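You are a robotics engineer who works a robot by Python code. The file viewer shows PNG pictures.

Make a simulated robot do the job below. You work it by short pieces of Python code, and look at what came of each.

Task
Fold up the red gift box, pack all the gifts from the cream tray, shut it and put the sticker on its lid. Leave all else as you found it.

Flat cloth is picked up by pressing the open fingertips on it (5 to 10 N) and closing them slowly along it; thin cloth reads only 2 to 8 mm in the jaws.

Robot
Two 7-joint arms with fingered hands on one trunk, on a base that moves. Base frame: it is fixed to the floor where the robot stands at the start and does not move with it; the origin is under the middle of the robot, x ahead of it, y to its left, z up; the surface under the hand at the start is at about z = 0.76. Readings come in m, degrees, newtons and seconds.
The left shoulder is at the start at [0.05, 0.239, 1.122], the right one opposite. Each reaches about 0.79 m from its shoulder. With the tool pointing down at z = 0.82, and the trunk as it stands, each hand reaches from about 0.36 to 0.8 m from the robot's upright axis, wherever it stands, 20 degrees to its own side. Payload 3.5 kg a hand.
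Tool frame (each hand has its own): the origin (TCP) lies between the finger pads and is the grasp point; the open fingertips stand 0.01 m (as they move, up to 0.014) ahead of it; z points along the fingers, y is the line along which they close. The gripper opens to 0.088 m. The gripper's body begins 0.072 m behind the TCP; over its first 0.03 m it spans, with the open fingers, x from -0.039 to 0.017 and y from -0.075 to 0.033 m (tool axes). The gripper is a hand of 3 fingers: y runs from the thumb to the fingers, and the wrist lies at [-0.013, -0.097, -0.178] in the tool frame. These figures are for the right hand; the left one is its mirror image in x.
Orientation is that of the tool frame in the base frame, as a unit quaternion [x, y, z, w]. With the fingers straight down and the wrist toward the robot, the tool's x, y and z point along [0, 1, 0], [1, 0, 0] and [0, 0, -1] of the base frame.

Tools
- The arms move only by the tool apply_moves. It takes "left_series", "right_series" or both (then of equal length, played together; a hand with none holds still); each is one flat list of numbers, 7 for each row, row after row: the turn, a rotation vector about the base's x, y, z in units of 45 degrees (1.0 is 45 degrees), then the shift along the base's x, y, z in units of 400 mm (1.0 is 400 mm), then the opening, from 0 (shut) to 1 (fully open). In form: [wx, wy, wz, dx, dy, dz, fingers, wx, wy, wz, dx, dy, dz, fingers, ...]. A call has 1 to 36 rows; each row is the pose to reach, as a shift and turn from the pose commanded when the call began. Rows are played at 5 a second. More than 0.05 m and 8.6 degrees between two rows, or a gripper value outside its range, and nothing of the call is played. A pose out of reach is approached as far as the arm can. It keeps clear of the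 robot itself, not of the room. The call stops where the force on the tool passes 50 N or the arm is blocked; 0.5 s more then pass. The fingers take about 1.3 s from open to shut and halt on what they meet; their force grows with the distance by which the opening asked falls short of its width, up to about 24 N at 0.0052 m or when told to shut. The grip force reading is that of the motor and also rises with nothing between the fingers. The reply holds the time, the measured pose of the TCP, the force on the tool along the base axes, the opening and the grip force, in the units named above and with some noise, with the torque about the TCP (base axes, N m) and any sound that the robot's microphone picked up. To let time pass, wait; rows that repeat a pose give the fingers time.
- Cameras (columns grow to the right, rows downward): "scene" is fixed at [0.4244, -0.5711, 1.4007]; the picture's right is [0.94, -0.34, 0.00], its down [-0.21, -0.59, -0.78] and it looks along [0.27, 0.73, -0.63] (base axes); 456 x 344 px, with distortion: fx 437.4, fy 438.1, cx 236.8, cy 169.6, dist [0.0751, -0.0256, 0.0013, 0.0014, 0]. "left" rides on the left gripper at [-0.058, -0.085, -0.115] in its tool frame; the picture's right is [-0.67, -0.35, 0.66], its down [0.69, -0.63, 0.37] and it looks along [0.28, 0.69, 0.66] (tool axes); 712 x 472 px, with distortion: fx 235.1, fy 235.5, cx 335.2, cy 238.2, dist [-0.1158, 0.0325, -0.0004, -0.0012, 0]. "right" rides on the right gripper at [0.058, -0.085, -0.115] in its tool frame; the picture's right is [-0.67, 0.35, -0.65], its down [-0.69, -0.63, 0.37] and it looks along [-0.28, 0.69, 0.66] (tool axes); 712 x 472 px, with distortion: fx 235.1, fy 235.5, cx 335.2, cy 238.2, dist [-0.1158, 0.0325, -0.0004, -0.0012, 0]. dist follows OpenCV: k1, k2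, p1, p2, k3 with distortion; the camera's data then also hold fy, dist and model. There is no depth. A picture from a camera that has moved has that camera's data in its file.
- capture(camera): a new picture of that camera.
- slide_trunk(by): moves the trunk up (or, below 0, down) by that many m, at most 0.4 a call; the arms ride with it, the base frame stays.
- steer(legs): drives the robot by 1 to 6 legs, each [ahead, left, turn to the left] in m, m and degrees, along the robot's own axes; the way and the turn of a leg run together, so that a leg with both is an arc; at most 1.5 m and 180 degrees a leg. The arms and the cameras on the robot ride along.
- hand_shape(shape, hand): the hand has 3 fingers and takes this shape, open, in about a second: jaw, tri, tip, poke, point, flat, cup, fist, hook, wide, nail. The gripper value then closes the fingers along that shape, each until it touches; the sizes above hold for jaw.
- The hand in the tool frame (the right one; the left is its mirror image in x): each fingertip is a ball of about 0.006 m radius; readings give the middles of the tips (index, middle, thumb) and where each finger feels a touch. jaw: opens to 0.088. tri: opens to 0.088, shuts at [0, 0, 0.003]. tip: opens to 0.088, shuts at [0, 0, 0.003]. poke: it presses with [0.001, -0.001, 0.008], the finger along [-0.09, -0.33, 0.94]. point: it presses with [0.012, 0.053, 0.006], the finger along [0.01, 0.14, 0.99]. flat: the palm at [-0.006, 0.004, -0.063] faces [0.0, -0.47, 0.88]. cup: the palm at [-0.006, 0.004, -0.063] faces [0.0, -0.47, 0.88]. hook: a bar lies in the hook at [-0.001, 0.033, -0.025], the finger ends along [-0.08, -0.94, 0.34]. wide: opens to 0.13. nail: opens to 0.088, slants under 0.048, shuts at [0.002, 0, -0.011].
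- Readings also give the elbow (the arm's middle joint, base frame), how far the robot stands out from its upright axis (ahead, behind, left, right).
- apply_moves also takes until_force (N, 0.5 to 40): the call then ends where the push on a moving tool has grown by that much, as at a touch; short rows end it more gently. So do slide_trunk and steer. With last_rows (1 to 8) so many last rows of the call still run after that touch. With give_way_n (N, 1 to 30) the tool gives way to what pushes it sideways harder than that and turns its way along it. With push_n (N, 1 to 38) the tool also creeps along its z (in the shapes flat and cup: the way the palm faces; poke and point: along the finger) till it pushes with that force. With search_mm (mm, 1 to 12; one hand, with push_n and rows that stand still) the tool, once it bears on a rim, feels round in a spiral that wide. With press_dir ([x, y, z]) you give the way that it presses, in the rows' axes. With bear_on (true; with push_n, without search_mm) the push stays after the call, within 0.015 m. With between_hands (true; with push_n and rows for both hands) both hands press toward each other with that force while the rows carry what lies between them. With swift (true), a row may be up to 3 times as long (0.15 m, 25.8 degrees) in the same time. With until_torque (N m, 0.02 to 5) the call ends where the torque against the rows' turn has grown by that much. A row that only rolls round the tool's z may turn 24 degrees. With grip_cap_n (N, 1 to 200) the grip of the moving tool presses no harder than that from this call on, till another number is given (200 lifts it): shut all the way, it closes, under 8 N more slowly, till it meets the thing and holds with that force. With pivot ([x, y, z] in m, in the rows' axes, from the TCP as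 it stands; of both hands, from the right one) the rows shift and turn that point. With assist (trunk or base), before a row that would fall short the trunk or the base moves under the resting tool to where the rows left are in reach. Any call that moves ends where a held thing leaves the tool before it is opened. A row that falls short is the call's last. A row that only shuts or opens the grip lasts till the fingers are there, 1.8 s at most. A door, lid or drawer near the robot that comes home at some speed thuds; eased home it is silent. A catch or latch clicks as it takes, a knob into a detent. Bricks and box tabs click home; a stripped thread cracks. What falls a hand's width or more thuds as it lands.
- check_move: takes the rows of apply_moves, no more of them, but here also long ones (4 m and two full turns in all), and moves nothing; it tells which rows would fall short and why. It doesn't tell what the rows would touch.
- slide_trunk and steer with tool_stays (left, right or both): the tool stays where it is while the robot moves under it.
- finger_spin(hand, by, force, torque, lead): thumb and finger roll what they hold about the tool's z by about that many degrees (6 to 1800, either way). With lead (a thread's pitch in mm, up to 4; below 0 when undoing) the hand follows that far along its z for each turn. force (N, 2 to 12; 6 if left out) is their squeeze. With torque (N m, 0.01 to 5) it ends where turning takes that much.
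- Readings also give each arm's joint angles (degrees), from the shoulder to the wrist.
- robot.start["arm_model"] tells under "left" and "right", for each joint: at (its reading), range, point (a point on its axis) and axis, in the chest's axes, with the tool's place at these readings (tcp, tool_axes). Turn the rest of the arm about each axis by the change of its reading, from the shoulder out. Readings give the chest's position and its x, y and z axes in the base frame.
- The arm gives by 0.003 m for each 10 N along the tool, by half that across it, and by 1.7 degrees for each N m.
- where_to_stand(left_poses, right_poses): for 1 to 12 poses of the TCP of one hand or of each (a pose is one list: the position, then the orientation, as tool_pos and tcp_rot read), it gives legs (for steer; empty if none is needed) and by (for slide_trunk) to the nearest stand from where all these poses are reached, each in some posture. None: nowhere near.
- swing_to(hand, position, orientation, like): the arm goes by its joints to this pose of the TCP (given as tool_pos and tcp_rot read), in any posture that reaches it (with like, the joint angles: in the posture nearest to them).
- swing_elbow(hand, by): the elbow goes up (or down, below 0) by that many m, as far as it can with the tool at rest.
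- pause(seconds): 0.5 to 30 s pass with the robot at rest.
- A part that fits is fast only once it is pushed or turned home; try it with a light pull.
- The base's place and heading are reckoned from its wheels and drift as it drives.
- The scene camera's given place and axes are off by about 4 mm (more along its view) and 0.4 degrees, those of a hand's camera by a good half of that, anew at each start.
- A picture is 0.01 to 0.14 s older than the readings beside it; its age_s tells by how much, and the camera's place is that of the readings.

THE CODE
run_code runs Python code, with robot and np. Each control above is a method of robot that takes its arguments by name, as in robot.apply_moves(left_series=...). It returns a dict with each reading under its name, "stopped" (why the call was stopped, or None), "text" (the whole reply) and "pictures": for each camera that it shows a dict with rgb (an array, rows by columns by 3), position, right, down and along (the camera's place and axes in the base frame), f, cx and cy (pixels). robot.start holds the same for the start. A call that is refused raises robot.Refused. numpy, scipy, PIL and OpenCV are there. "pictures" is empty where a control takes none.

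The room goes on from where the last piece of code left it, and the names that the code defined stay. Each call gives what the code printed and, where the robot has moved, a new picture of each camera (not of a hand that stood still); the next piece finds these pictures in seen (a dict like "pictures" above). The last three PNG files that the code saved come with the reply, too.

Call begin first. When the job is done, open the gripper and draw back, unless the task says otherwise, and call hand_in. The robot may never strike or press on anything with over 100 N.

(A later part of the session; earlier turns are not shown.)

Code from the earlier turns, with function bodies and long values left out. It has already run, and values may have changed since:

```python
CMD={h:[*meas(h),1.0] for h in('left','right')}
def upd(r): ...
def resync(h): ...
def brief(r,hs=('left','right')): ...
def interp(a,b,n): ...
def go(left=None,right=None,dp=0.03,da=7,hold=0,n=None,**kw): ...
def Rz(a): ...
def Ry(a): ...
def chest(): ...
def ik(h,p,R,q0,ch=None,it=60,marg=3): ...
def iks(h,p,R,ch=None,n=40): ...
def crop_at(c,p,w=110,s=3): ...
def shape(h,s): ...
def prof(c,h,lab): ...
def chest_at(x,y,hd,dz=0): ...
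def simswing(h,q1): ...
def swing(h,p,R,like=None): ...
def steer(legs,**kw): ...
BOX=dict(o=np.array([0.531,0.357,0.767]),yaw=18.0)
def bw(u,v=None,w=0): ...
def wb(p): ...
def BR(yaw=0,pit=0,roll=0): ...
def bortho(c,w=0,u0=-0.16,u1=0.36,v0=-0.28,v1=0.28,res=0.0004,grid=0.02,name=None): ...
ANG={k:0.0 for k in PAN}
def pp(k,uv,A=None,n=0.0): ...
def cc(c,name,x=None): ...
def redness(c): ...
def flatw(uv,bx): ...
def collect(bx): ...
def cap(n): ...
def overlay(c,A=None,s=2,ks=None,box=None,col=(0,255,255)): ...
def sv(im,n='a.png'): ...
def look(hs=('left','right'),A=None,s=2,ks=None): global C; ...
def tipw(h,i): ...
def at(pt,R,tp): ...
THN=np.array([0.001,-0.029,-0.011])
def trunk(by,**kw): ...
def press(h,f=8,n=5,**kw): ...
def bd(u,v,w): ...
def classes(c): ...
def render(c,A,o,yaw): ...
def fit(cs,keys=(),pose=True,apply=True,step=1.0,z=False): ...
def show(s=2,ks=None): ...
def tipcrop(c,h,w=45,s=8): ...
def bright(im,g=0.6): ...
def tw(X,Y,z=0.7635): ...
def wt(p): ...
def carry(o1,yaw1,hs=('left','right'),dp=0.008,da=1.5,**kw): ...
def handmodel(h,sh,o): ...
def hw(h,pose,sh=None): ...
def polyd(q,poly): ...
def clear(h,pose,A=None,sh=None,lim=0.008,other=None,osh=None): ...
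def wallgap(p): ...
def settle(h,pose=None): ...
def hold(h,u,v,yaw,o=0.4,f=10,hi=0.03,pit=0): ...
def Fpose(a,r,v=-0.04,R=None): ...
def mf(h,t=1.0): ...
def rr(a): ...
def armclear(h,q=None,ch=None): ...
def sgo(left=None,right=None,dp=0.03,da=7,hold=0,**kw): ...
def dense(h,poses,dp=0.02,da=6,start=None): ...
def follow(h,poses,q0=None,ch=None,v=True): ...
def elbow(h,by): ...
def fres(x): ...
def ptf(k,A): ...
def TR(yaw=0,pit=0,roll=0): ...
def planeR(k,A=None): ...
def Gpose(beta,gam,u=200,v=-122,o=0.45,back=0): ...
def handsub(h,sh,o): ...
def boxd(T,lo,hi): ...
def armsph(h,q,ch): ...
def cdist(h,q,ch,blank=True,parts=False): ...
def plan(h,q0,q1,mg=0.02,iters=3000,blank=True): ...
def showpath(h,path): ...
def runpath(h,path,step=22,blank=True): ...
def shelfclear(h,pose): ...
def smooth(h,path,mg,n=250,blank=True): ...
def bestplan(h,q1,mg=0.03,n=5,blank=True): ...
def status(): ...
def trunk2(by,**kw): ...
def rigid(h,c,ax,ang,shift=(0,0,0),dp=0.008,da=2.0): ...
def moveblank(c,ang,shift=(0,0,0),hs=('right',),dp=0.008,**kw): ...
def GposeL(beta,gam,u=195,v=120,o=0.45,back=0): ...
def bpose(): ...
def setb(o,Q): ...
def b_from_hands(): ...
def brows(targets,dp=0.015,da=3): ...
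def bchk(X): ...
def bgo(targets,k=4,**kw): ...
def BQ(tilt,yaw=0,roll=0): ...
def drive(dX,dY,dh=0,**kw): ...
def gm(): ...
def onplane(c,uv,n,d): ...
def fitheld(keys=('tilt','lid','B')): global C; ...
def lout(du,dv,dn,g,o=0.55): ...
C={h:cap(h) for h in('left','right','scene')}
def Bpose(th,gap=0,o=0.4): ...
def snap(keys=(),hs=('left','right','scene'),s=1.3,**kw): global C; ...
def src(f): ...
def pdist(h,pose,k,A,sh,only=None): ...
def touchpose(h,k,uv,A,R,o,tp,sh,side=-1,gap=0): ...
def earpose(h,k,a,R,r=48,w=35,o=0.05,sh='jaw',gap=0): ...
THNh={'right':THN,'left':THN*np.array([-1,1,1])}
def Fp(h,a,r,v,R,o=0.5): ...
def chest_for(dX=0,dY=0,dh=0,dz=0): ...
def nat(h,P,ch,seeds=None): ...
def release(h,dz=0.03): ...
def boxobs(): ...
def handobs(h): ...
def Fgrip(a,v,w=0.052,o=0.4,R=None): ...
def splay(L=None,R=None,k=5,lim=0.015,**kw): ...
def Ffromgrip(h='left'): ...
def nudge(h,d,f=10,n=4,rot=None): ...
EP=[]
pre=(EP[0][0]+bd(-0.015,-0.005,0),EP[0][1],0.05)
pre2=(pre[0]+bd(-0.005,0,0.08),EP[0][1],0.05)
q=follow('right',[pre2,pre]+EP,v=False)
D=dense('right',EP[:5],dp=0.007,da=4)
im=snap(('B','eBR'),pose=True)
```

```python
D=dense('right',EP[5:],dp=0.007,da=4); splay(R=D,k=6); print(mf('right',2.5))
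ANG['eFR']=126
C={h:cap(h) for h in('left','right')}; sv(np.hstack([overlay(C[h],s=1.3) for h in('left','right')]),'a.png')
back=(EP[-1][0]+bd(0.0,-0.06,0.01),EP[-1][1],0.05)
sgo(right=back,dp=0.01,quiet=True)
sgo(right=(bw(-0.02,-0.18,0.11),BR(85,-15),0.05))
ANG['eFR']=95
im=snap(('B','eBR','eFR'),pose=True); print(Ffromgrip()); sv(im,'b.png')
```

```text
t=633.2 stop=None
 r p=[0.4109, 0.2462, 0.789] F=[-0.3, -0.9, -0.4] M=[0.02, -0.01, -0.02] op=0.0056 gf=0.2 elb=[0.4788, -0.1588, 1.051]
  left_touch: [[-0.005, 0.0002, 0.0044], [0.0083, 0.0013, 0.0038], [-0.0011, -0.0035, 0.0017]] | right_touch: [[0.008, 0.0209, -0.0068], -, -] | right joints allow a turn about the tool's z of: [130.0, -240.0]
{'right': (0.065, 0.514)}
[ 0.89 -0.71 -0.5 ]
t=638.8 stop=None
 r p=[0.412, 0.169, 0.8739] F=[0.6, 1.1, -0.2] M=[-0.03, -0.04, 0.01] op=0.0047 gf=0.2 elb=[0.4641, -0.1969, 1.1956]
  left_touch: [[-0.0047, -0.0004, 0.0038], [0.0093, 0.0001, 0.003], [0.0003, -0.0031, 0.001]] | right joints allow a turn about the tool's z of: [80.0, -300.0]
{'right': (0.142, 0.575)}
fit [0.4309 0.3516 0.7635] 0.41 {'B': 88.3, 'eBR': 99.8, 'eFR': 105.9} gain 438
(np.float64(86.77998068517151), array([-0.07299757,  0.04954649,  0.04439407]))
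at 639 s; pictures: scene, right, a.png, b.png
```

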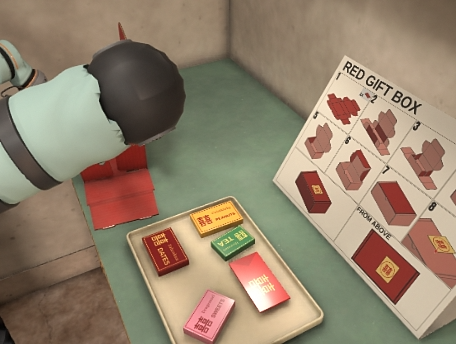

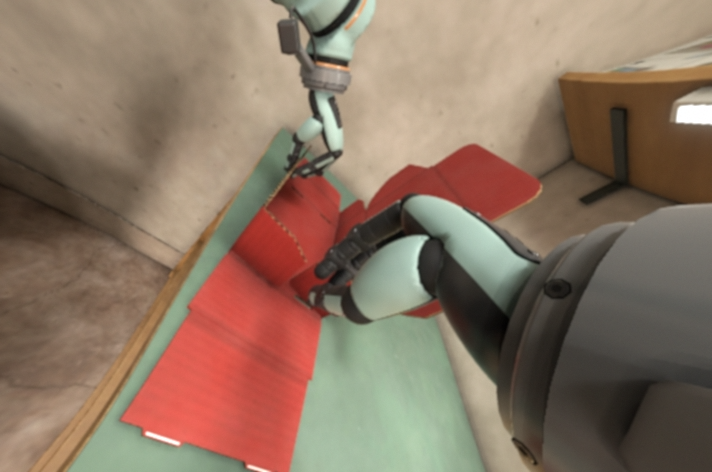

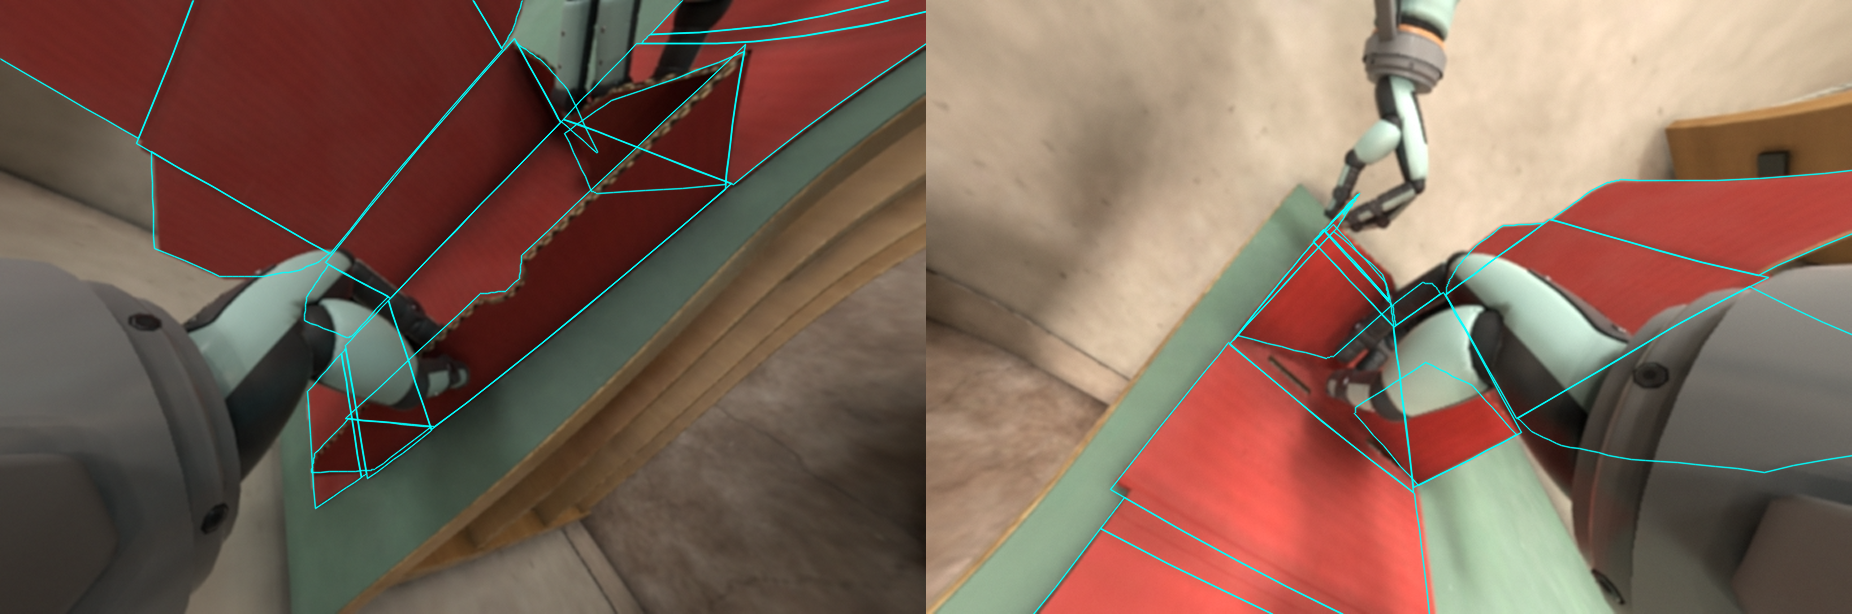

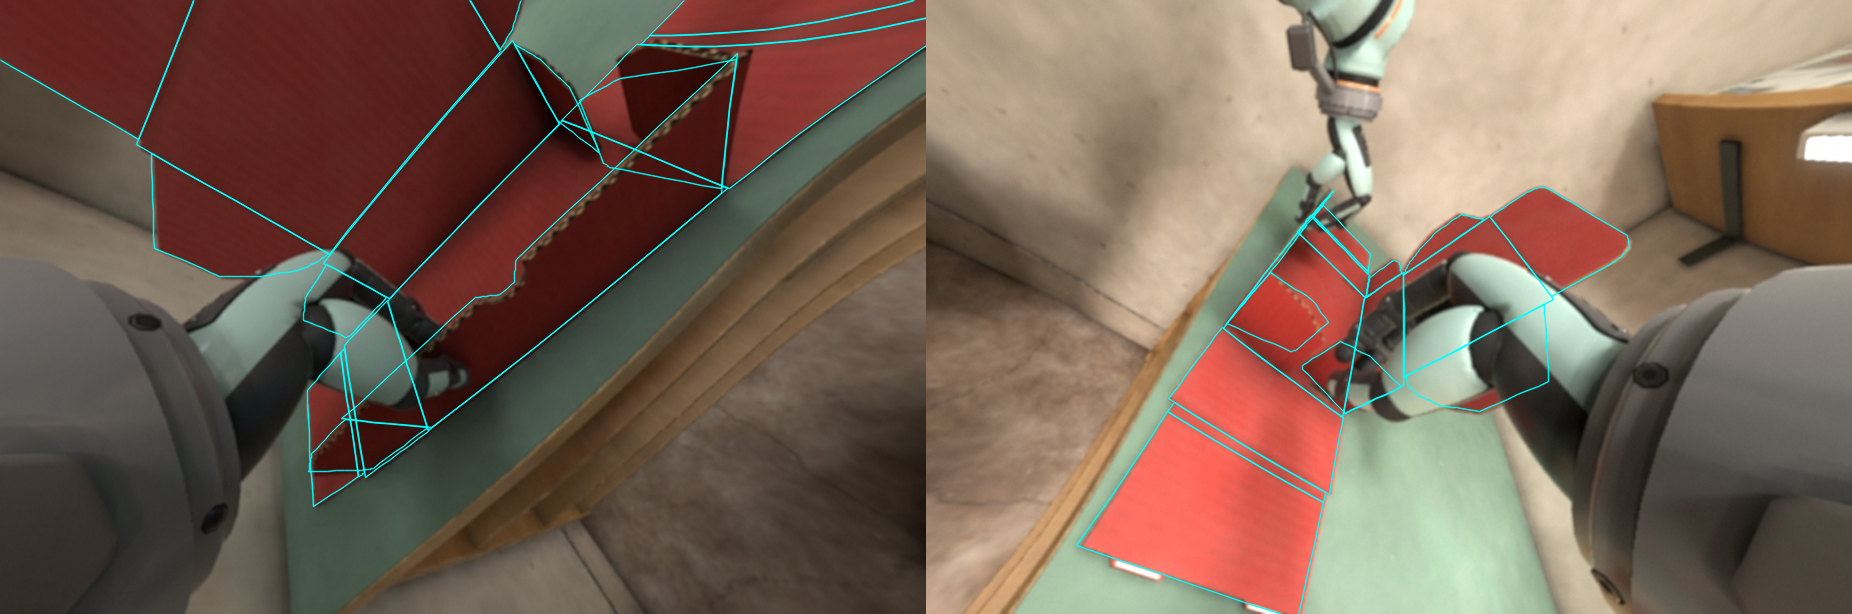

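```python
ims=[]
for a in (78,85,92):
    A=dict(ANG,eFR=a)
    l=overlay(C['left'],A,s=3,ks=['eFR','eBR'],box=(380,0,600,170)); r_=overlay(C['right'],A,s=3,ks=['eFR','eBR'],box=(200,170,420,340))
    ims.append(np.vstack([l,r_]))
sv(np.hstack(ims))
```

```text
at 639 s; pictures: a.png
```

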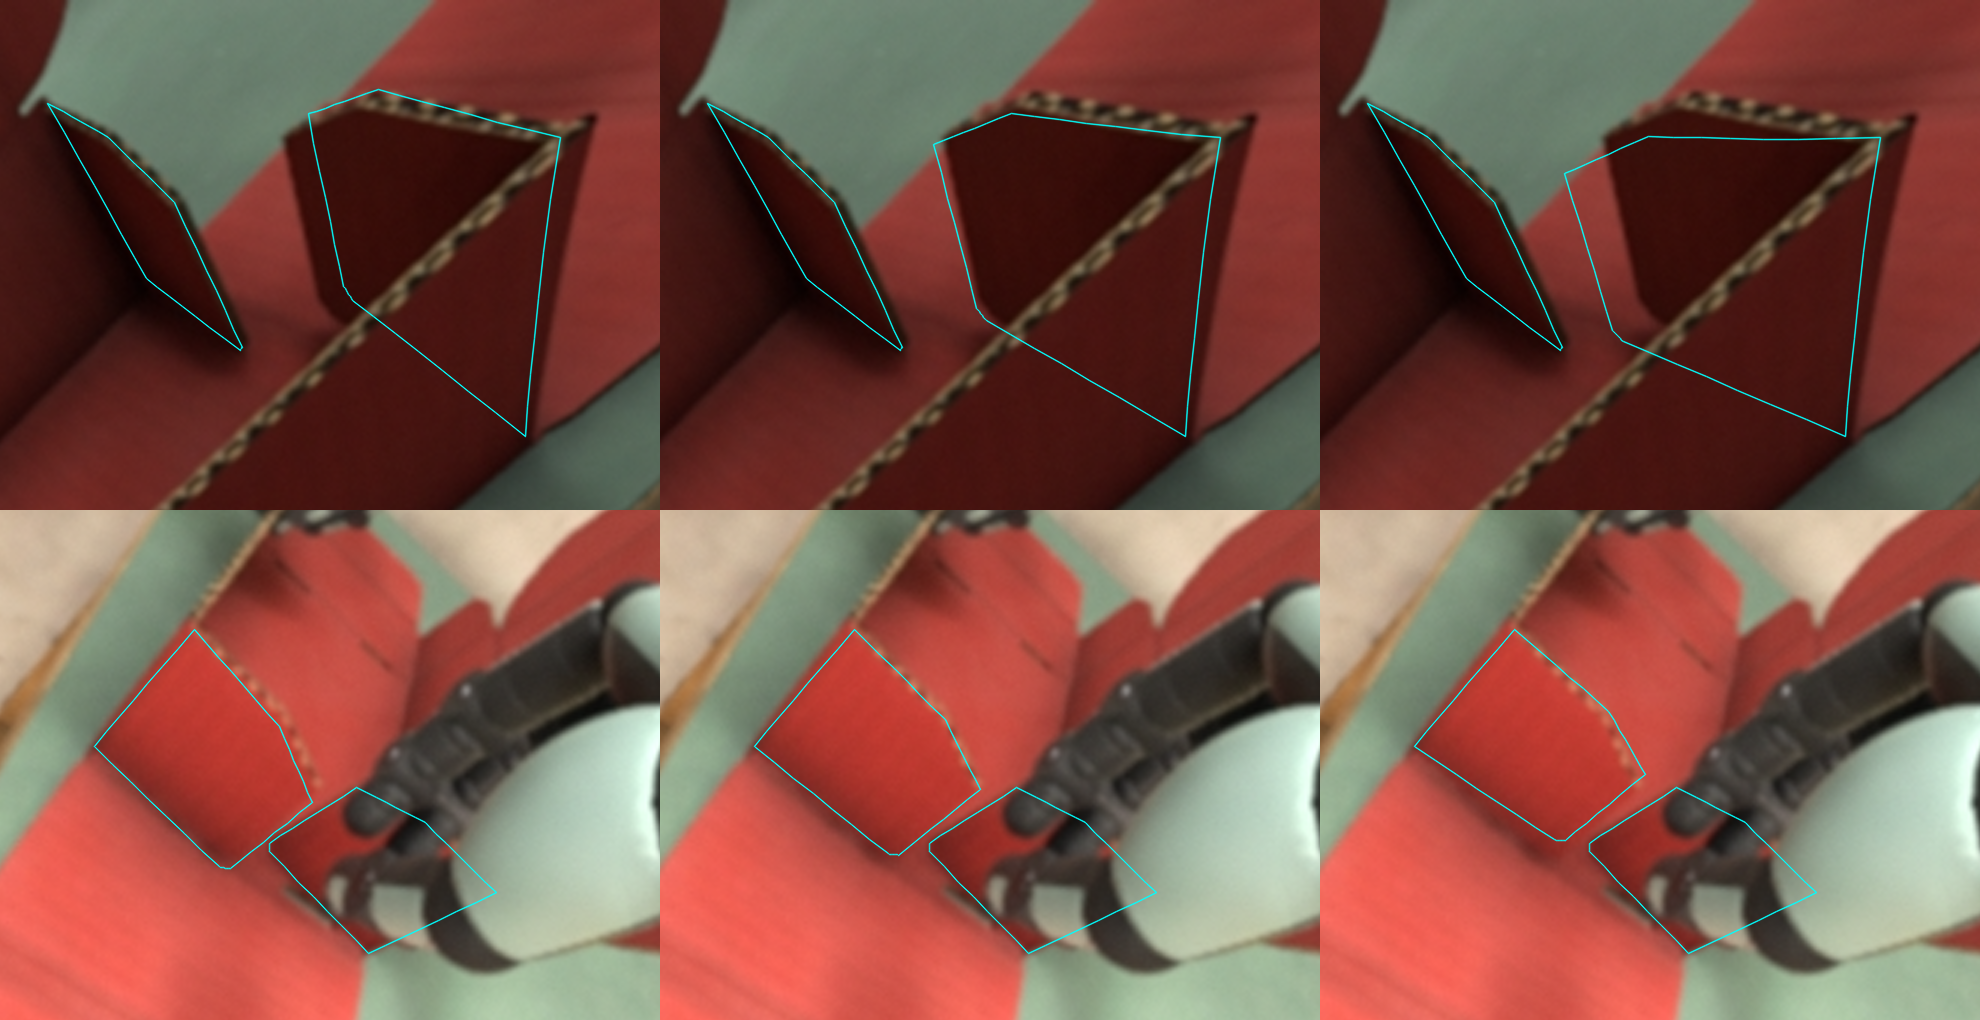

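```python
ANG.update(eFR=85,eBR=100,F=86.5)
EP=[]
for a in (85,100,115,127):
    P=earpose('right','eFR',a,BR(np.interp(a,[0,120],[70,90]),-25),r=np.interp(a,[0,60,120],[50,48,43]),w=19); EP.append(P)
pre=(EP[0][0]+bd(0,-0.015,0.005),EP[0][1],0.05)
splay(R=dense('right',[pre]),quiet=True)
splay(R=dense('right',EP,dp=0.007,da=4),k=8); print(mf('right',2))
sgo(right=(EP[-1][0]+bd(0.0,-0.06,0.01),EP[-1][1],0.05),dp=0.01,quiet=True)
sgo(right=(bw(-0.02,-0.2,0.11),BR(85,-20),0.05))
C={h:cap(h) for h in('left','right','scene')}
ims=[]
for a in (86,92,98):
    A=dict(ANG,eFR=a)
    l=overlay(C['left'],A,s=3,ks=['eFR','eBR'],box=(380,0,600,170)); r_=overlay(C['right'],A,s=3,ks=['eFR','eBR'],box=(200,170,420,340))
    ims.append(np.vstack([l,r_]))
sv(np.hstack(ims))
```

```text
t=643.2 stop=None
 r p=[0.4093, 0.2492, 0.7885] F=[-0.1, -0.6, -0.3] M=[0.02, 0.03, 0.03] op=0.0045 gf=0.0 elb=[0.4764, -0.156, 1.0574]
  left_touch: [[-0.0054, 0.0002, 0.0036], [0.0101, -0.0003, 0.0023], [-0.0001, -0.0023, 0.0016]] | right_touch: [[0.0088, 0.0205, -0.0065], -, -] | right joints allow a turn about the tool's z of: [130.0, -240.0]
{'right': (0.064, 0.513)}
[ 0.3 -0.2 -0.2]
t=648.3 stop=None
 r p=[0.412, 0.1504, 0.875] F=[0.3, -0.3, -0.2] M=[-0.02, 0.0, 0.01] op=0.0045 gf=0.1 elb=[0.4719, -0.2359, 1.1719]
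  left_touch: [[-0.0054, 0.0006, 0.0038], [0.0098, 0.0001, 0.0031], [0.0005, -0.0027, 0.0028]] | right joints allow a turn about the tool's z of: [70.0, -290.0]
{'right': (0.135, 0.603)}
at 648 s; pictures: scene, right, a.png
```

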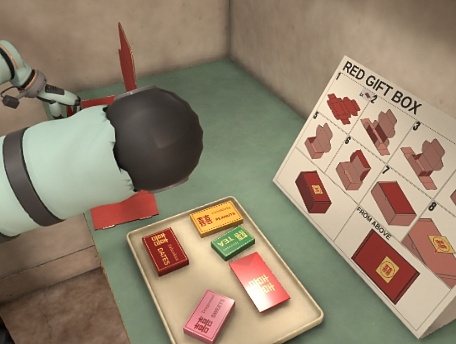

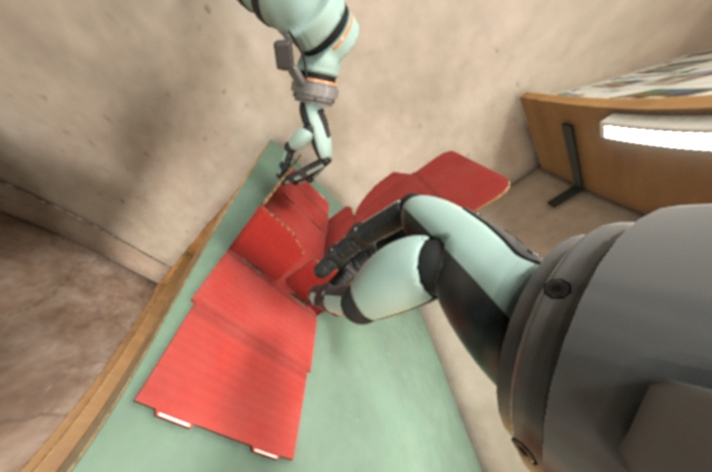

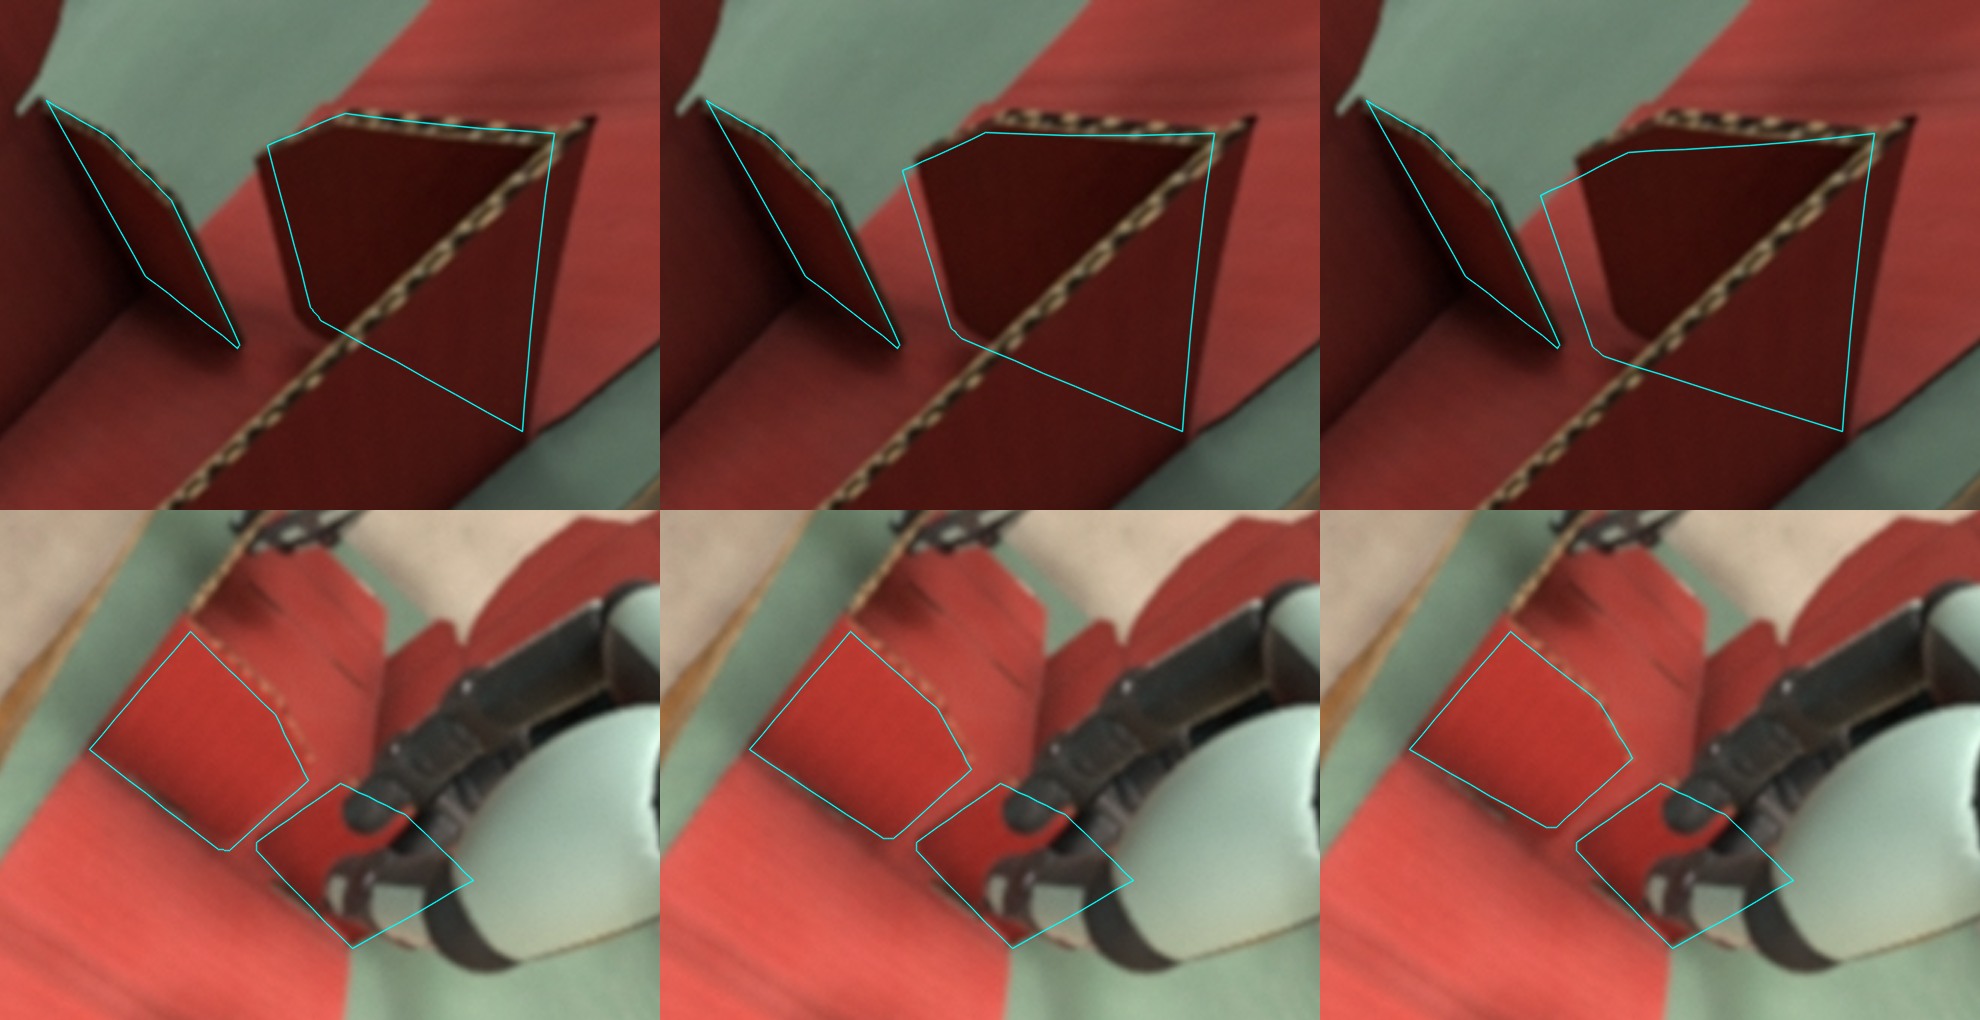

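```python
ANG.update(eFR=91,eBR=100,F=86.5)
fit(list(C.values()),('B',))
O0=BOX['o'].copy(); Y0=BOX['yaw']
def settilt(t):
    "front up by t deg about the back edge"
    piv=np.array([0.071,0,-0.0035]); Q=Ry(t); ANG['tilt']=-t
    BOX['o']=O0+Rz(Y0).apply(piv-Q.apply(piv)); BOX['yaw']=Y0
def tiltpose(P,t):
    piv=O0+Rz(Y0).apply([0.071,0,-0.0035]); Q=Rz(Y0)*Ry(t)*Rz(-Y0)
    return (piv+Q.apply(P[0]-piv),Q*P[1],P[2])
resync('left'); L0=(CMD['left'][0].copy(),BR(0),0.0); print(wb(L0[0]),np.degrees((CMD['left'][1]*BR(0).inv()).as_rotvec()))
LT=tiltpose(L0,17); follow('left',[LT])
settilt(17); print('front corner',bw(pp('IR',(-63,-260))),'back corner',bw(pp('IR',(63,-260))))
print(clear('left',LT,None,'jaw',0.01))
RS=BR(85,-24)
T0=touchpose('right','IR',(-42,-251),ANG,RS,0.5,THN,'nail',-1,3)
print(T0[0],wt(T0[0]+RS.apply(THN)),pdist('right',T0,'IR',ANG,'nail'),clear('right',T0,None,'nail',0.02))
```

```text
fit [0.4306 0.3527 0.7635] 0.45 {'B': 88.2} gain 265
[-0.07241377  0.04711153  0.0478    ] [ 0.16330299 -0.32344772  2.47013714]
   [  61.   57.  -39.  101.   98. -101.   54.] marg 43 elb [0.07 0.49 1.  ] (0.184, 0.081)
front corner [0.37648602 0.09222482 0.80252488] back corner [0.49697676 0.09316421 0.76568604]
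{'F:thumb': 0, 'F:index': -2, 'F:middle': -2}
[0.36848052 0.13192554 0.69518695] [0.37604448 0.04541443 0.69344059] (np.float64(0.0029791956374323795), 'palm', array([ -49.26917682, -257.3763426 ,  -22.47919564])) {'IR:palm': 3, 'table:middle': -47, 'table:flange': -12, 'table:cam': -17, 'table:thumb': -75, 'table:palm': -11, 'table:index': -49, 'table:wrist': 8}
at 648 s; pictures: none, as the robot has not moved
```

```python
def hookpose(h,k,uv,A,R,gap=0,o=0.5): return (at(bw(pp(k,uv,A,-9.5-gap)),R,THNh[h]),R,o)
T0=hookpose('right','IR',(-38,-251),ANG,RS,3)
print(wb(T0[0]),wt(T0[0]+RS.apply(THN)),clear('right',T0,None,'nail',0.02))
T0a=(T0[0]+bd(0,-0.022,0),RS,0.5); T0b=(T0a[0]+bd(0,-0.008,0.06),RS,0.5)
for P in dense('right',[T0b,T0a,T0]):
    c=clear('right',P,None,'nail',0.008)
    if c: print(wb(P[0]).round(3),c)
print('tray check',[(n,wt(w).round(3).tolist()) for n,w,r in zip(*hw('right',T0a,'nail')) if w[2]-r<0.79 and wt(w)[1]-r<0.0][:6])
follow('right',[T0b,T0a,T0])
settilt(0)
def Sstate(S_,s,I,side='R'): return dict(ANG,**{'S'+side:S_,'s'+side:s,'I'+side:I})
PATH=[]
for S_,s,I,u,r in ((9,2,2,-38,61),(20,5,5,-36,61),(35,8,8,-30,61),(50,9,9,-22,61),(70,9,9,-12,60),(90,9,9,-5,58),(91,25,22,-5,55)):
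    A=Sstate(S_,s,I); P=hookpose('right','IR',(u,-190-r),A,RS); PATH.append(P)
    print(S_,s,I,wb(P[0]).round(3),clear('right',P,A,'nail',0.012,other=L0,osh='jaw'))
follow('right',[T0b,T0a,T0]+PATH)
```

```text
[-0.03629909 -0.22023807  0.00090268] [0.40736848 0.04092662 0.78326177] {'SR:index': 13, 'sR:index': 8, 'IR:thumb': 3, 'IR:index': 5, 'IR:middle': 10, 'table:thumb': 14}
[-0.036 -0.244  0.016] {'IR:thumb': 7}
[-0.036 -0.242  0.001] {'IR:index': 5}
[-0.036 -0.231  0.001] {'IR:thumb': 3, 'IR:index': 5}
[-0.036 -0.22   0.001] {'IR:thumb': 3, 'IR:index': 5}
tray check [(np.str_('thumb'), [0.4, -0.004, 0.796]), (np.str_('thumb'), [0.4, -0.003, 0.792]), (np.str_('thumb'), [0.4, -0.001, 0.787]), (np.str_('thumb'), [0.401, 0.0, 0.782]), (np.str_('thumb'), [0.402, 0.005, 0.783])]
   [  96.   70. -108.  133.   -8.  -27.  107.] marg 11 elb [ 0.47 -0.29  1.12] (0.096, 0.651)
   [  84.   64. -104.  125.  -16.  -28.  109.] marg 19 elb [ 0.47 -0.28  1.07] (0.036, 0.644)
   [  86.   60. -105.  123.  -13.  -29.  109.] marg 21 elb [ 0.48 -0.26  1.06] (0.037, 0.622)
9 2 2 [-0.034 -0.22   0.019] {'IR:thumb': 0, 'table:thumb': 12}
20 5 5 [-0.032 -0.212  0.052] {'IR:thumb': 0}
35 8 8 [-0.026 -0.19   0.09 ] {'IR:thumb': 1}
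50 9 9 [-0.018 -0.161  0.117] {'IR:thumb': 1}
70 9 9 [-0.008 -0.117  0.137] {'IR:thumb': 2}
90 9 9 [-0.001 -0.069  0.14 ] {'IR:thumb': 2}
91 25 22 [-0.001 -0.04   0.125] {'IR:thumb': 3}
   [  96.   70. -108.  133.   -8.  -27.  107.] marg 11 elb [ 0.47 -0.29  1.12] (0.096, 0.651)
   [  84.   64. -104.  125.  -16.  -28.  109.] marg 19 elb [ 0.47 -0.28  1.07] (0.036, 0.644)
   [  86.   60. -105.  123.  -13.  -29.  109.] marg 21 elb [ 0.48 -0.26  1.06] (0.037, 0.622)
   [  86.   59. -105.  123.  -13.  -30.  109.] marg 21 elb [ 0.48 -0.26  1.06] (0.034, 0.621)
   [  92.   60. -106.  125.   -7.  -30.  109.] marg 19 elb [ 0.48 -0.25  1.09] (0.067, 0.613)
   [ 101.   59. -107.  125.    0.  -29.  108.] marg 19 elb [ 0.48 -0.23  1.13] (0.105, 0.592)
   [ 108.   56. -108.  121.    5.  -26.  109.] marg 23 elb [ 0.48 -0.21  1.15] (0.132, 0.565)
   [ 113.   49. -108.  113.   10.  -22.  109.] marg 31 elb [ 0.47 -0.17  1.17] (0.179, 0.523)
   [ 115.   41. -109.  102.   12.  -19.  109.] marg 38 elb [ 0.46 -0.12  1.17] (0.186, 0.476)
   [ 113.   35. -108.   95.   12.  -18.  109.] marg 39 elb [ 0.46 -0.09  1.16] (0.171, 0.447)
at 648 s; pictures: none, as the robot has not moved
```

```python
shape('right','nail'); go(right=(None,None,0.5),n=1,quiet=True)
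release('left',0.006)
splay(L=[tiltpose(L0,t) for t in (3,6,9,12,15,17,17)],k=8)
settilt(17)
RS0=BR(85,-27)
T0=hookpose('right','IR',(-38,-251),ANG,RS0,3); T0a=(T0[0]+bd(0,-0.024,0),RS0,0.5); T0b=(T0a[0]+bd(0,-0.008,0.05),RS0,0.5)
sgo(right=T0b,quiet=True)
im=snap(('tilt','roll','B'),pose=True,z=True); sv(im); sv(overlay(C['scene'],s=2),'b.png')
```

```text
t=654.4 stop=None
 l p=[0.3798, 0.3993, 0.8499] F=[0.0, -1.6, -0.3] M=[-0.01, -0.01, -0.01] op=0.0 gf=23.8 elb=[0.0679, 0.4971, 0.998]
  left_touch: [[-0.005, -0.0008, 0.0041], [0.0087, 0.0005, 0.0029], [0.0, -0.0036, 0.0019]] | left joints allow a turn about the tool's z of: [90.0, -120.0]
{'left': (0.184, 0.079)}
fit [0.4231 0.3477 0.7854] -2.55 {'tilt': -17.5, 'roll': -0.2, 'B': 87.9} gain 21056
at 655 s; pictures: scene, right, left, a.png, b.png
```

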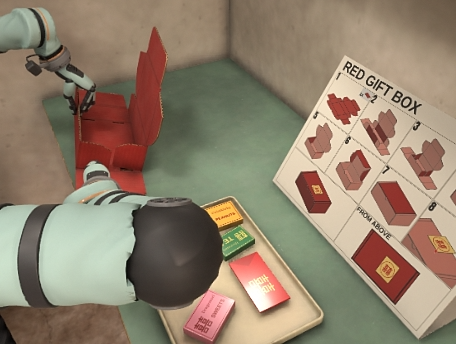

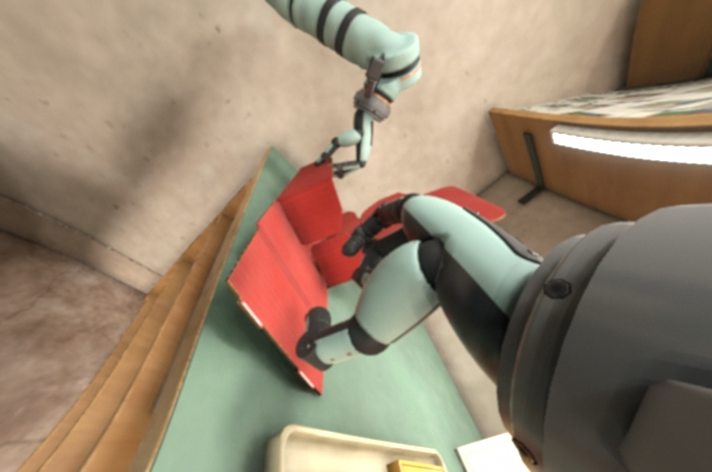

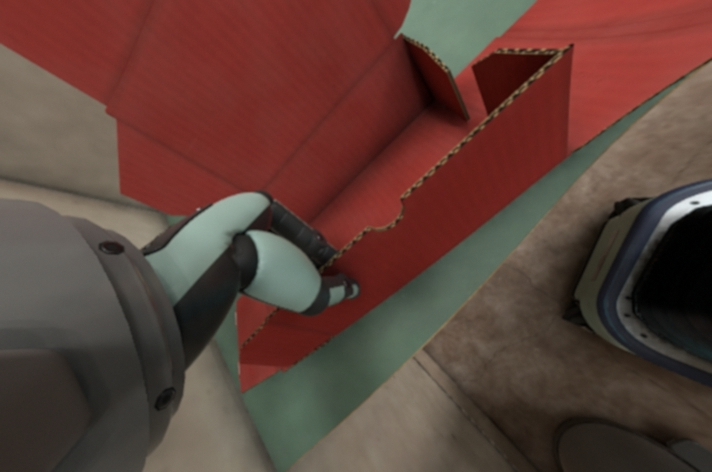

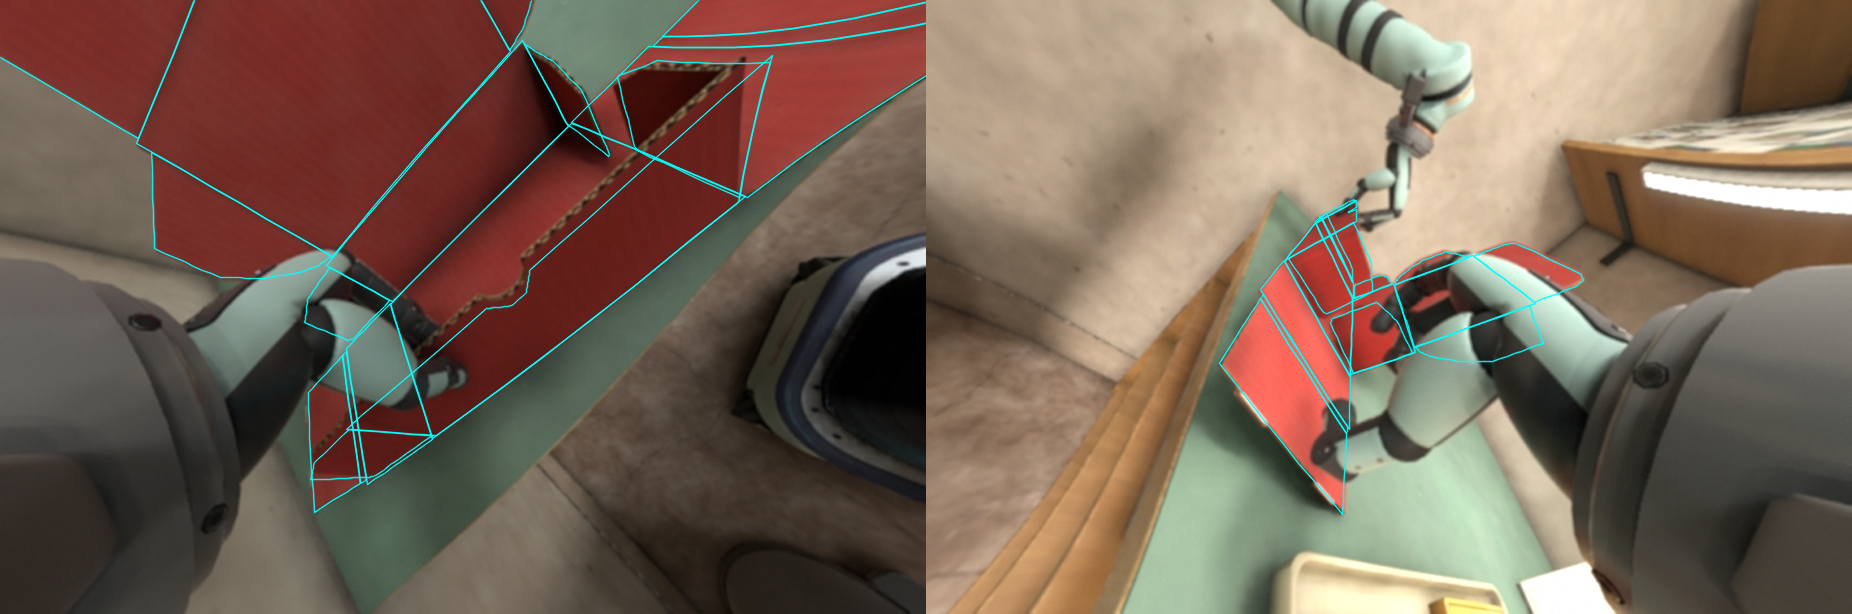

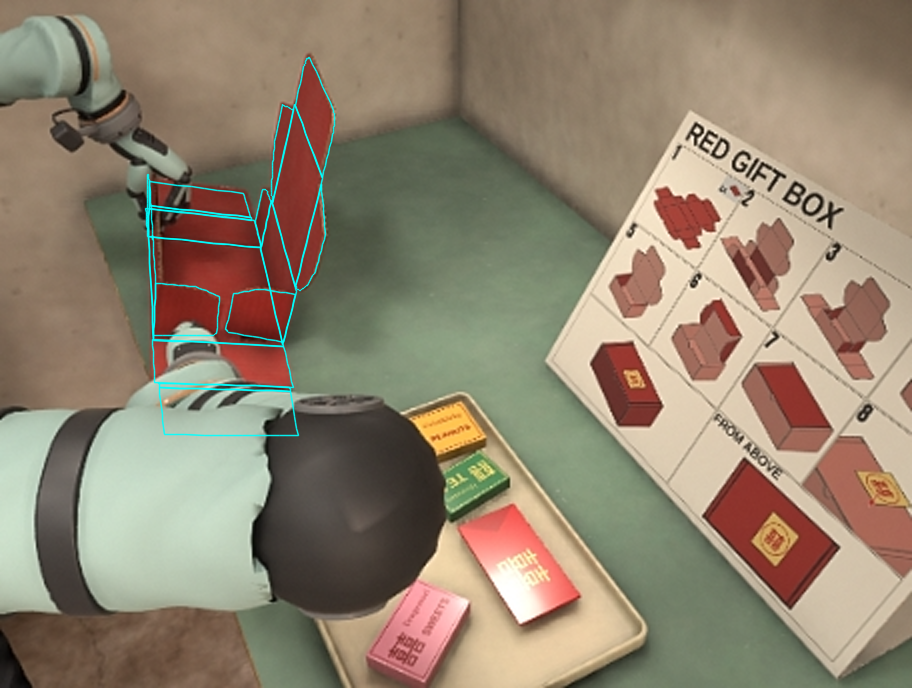

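```python
ANG['F']=93
piv=np.array([0.071,0,-0.0035]); Y0=BOX['yaw']; O0=BOX['o']-Rz(Y0).apply(piv-Ry(-ANG['tilt']).apply(piv)); print(O0); O0[2]=0.7635
RS0=BR(87,-27)
T0=hookpose('right','IR',(-38,-250),ANG,RS0,3); T0a=(T0[0]+bd(0,-0.025,0),RS0,0.5); T0b=(T0a[0]+bd(0,-0.006,0.04),RS0,0.5)
D=dense('right',[T0b,T0a,T0],dp=0.008)
print([c for c in (clear('right',P,None,'nail',0.004) for P in D) if c], wt(T0a[0]+RS0.apply(THN)))
splay(R=D+[T0],k=6)
C={h:cap(h) for h in('left','right')}; sv(np.hstack([overlay(C[h],s=1.3) for h in('left','right')]),'a.png')
```

```text
[0.41881099 0.34787728 0.76423854]
[{'IR:thumb': 3}, {'IR:thumb': 3}, {'IR:thumb': 3}] [0.37819373 0.01833351 0.78577945]
t=659.5 stop=None
 r p=[0.3751, 0.1303, 0.789] F=[-0.5, -0.2, -0.3] M=[0.01, -0.01, -0.02] op=0.043 gf=0.1 elb=[0.4714, -0.265, 1.0483]
  left_touch: [[-0.0051, -0.0005, 0.0042], [0.009, 0.001, 0.0023], [-0.0004, -0.0037, 0.0019]] | right joints allow a turn about the tool's z of: [120.0, -260.0]
{'right': (0.037, 0.627)}
at 660 s; pictures: scene, right, a.png
```

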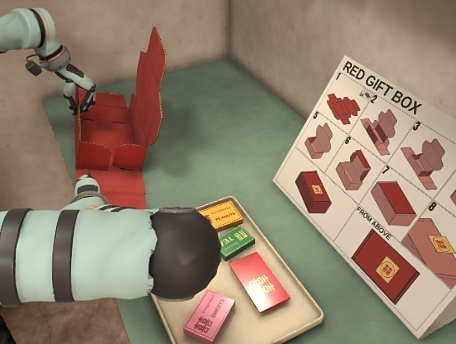

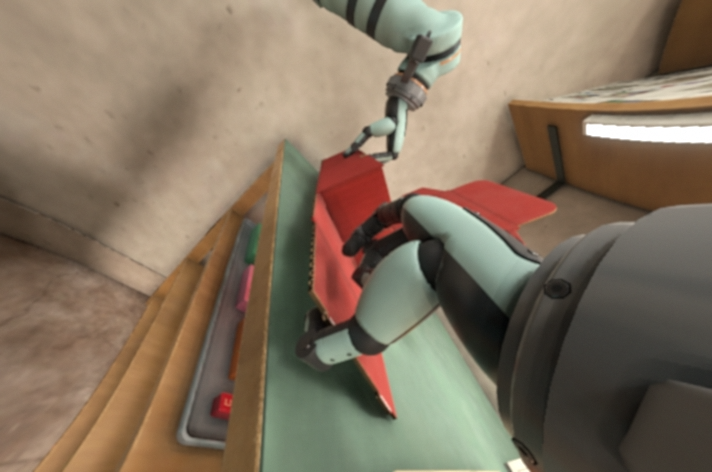

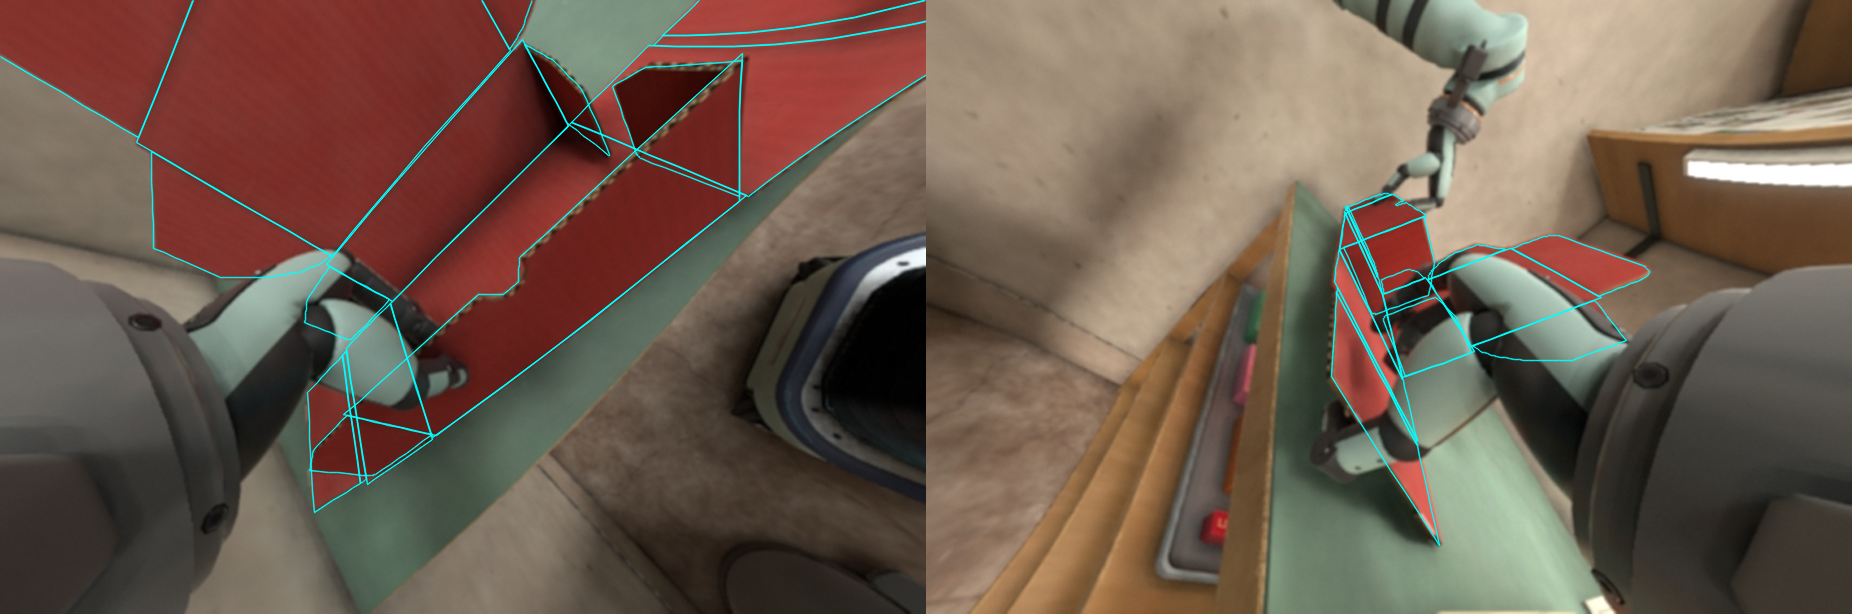

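```python
piv=O0+Rz(Y0).apply([0.071,0,-0.0035])
def tiltpose(P,t):
    Q=Rz(Y0)*Ry(t)*Rz(-Y0); return (piv+Q.apply(P[0]-piv),Q*P[1],P[2])
LT=tuple(CMD['left'])
settilt(0); ANG['roll']=0
T1=hookpose('right','IR',(-38,-251),Sstate(10,2,2),RS0,0); print(wb(T0[0]),wb(T1[0]))
Ls=[tiltpose(LT,-t) for t in (3,6,9,12,15,17.3,17.3)]
Rs=interp(tuple(CMD['right']),T1,7)
splay(L=Ls,R=Rs,k=8)
press('left',12,n=4,press_dir=[0,0,-1])
nudge('left',bd(-0.004,0,0),12)
ANG.update(SR=10,sR=2,IR=2,F=88)
im=snap(('SR','B'),pose=True); print(Ffromgrip()); sv(im)
```

```text
[-0.03277498 -0.21930863  0.02564411] [-0.03538769 -0.21947259  0.02316416]
t=662.0 stop=None
 l p=[0.3564, 0.4007, 0.8124] F=[0.4, 1.0, 1.2] M=[-0.06, -0.01, 0.0] op=0.0 gf=23.8 elb=[-0.014, 0.4999, 0.9535]
 r p=[0.3717, 0.1305, 0.789] F=[-0.7, -0.1, -0.7] M=[-0.03, -0.01, 0.03] op=0.0436 gf=0.1 elb=[0.4757, -0.2616, 1.0498]
  left_touch: [[-0.0062, 0.0001, 0.0044], [0.009, 0.0003, 0.0033], [-0.0008, -0.0035, 0.003]] | right_touch: [-, -, [-0.0003, -0.0246, -0.017]] | left joints allow a turn about the tool's z of: [270.0, -70.0] | right joints allow a turn about the tool's z of: [120.0, -260.0]
{'left': (0.137, 0.065), 'right': (0.034, 0.626)}
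t=663.1 stop=None
 l p=[0.3551, 0.3997, 0.8112] F=[-1.4, -1.0, 13.0] M=[0.02, 0.0, 0.03] op=0.0 gf=24.1 elb=[-0.0155, 0.4963, 0.9528]
  left_touch: [[-0.005, 0.0001, 0.003], [0.0091, 0.001, 0.0027], [-0.0013, -0.0036, 0.0023]] | right_touch: [-, -, [-0.0007, -0.0252, -0.0163]] | left joints allow a turn about the tool's z of: [270.0, -70.0]
t=664.7 stop=None
 l p=[0.3538, 0.3999, 0.8109] F=[1.0, -1.7, 11.5] M=[0.02, -0.04, -0.01] op=0.0 gf=24.2 elb=[-0.0189, 0.4997, 0.9507]
  left_touch: [[-0.0049, -0.0004, 0.004], [0.0092, 0.0007, 0.0032], [0.0001, -0.0023, 0.0017]] | right_touch: [-, -, [0.0003, -0.0247, -0.0163]] | left joints allow a turn about the tool's z of: [270.0, -70.0]
fit [0.4179 0.3485 0.7635] -2.88 {'SR': 11.6, 'B': 89.4} gain 2181
(np.float64(92.70487963381287), array([-0.06835746,  0.04896216,  0.04535033]))
at 665 s; pictures: scene, right, left, a.png
```

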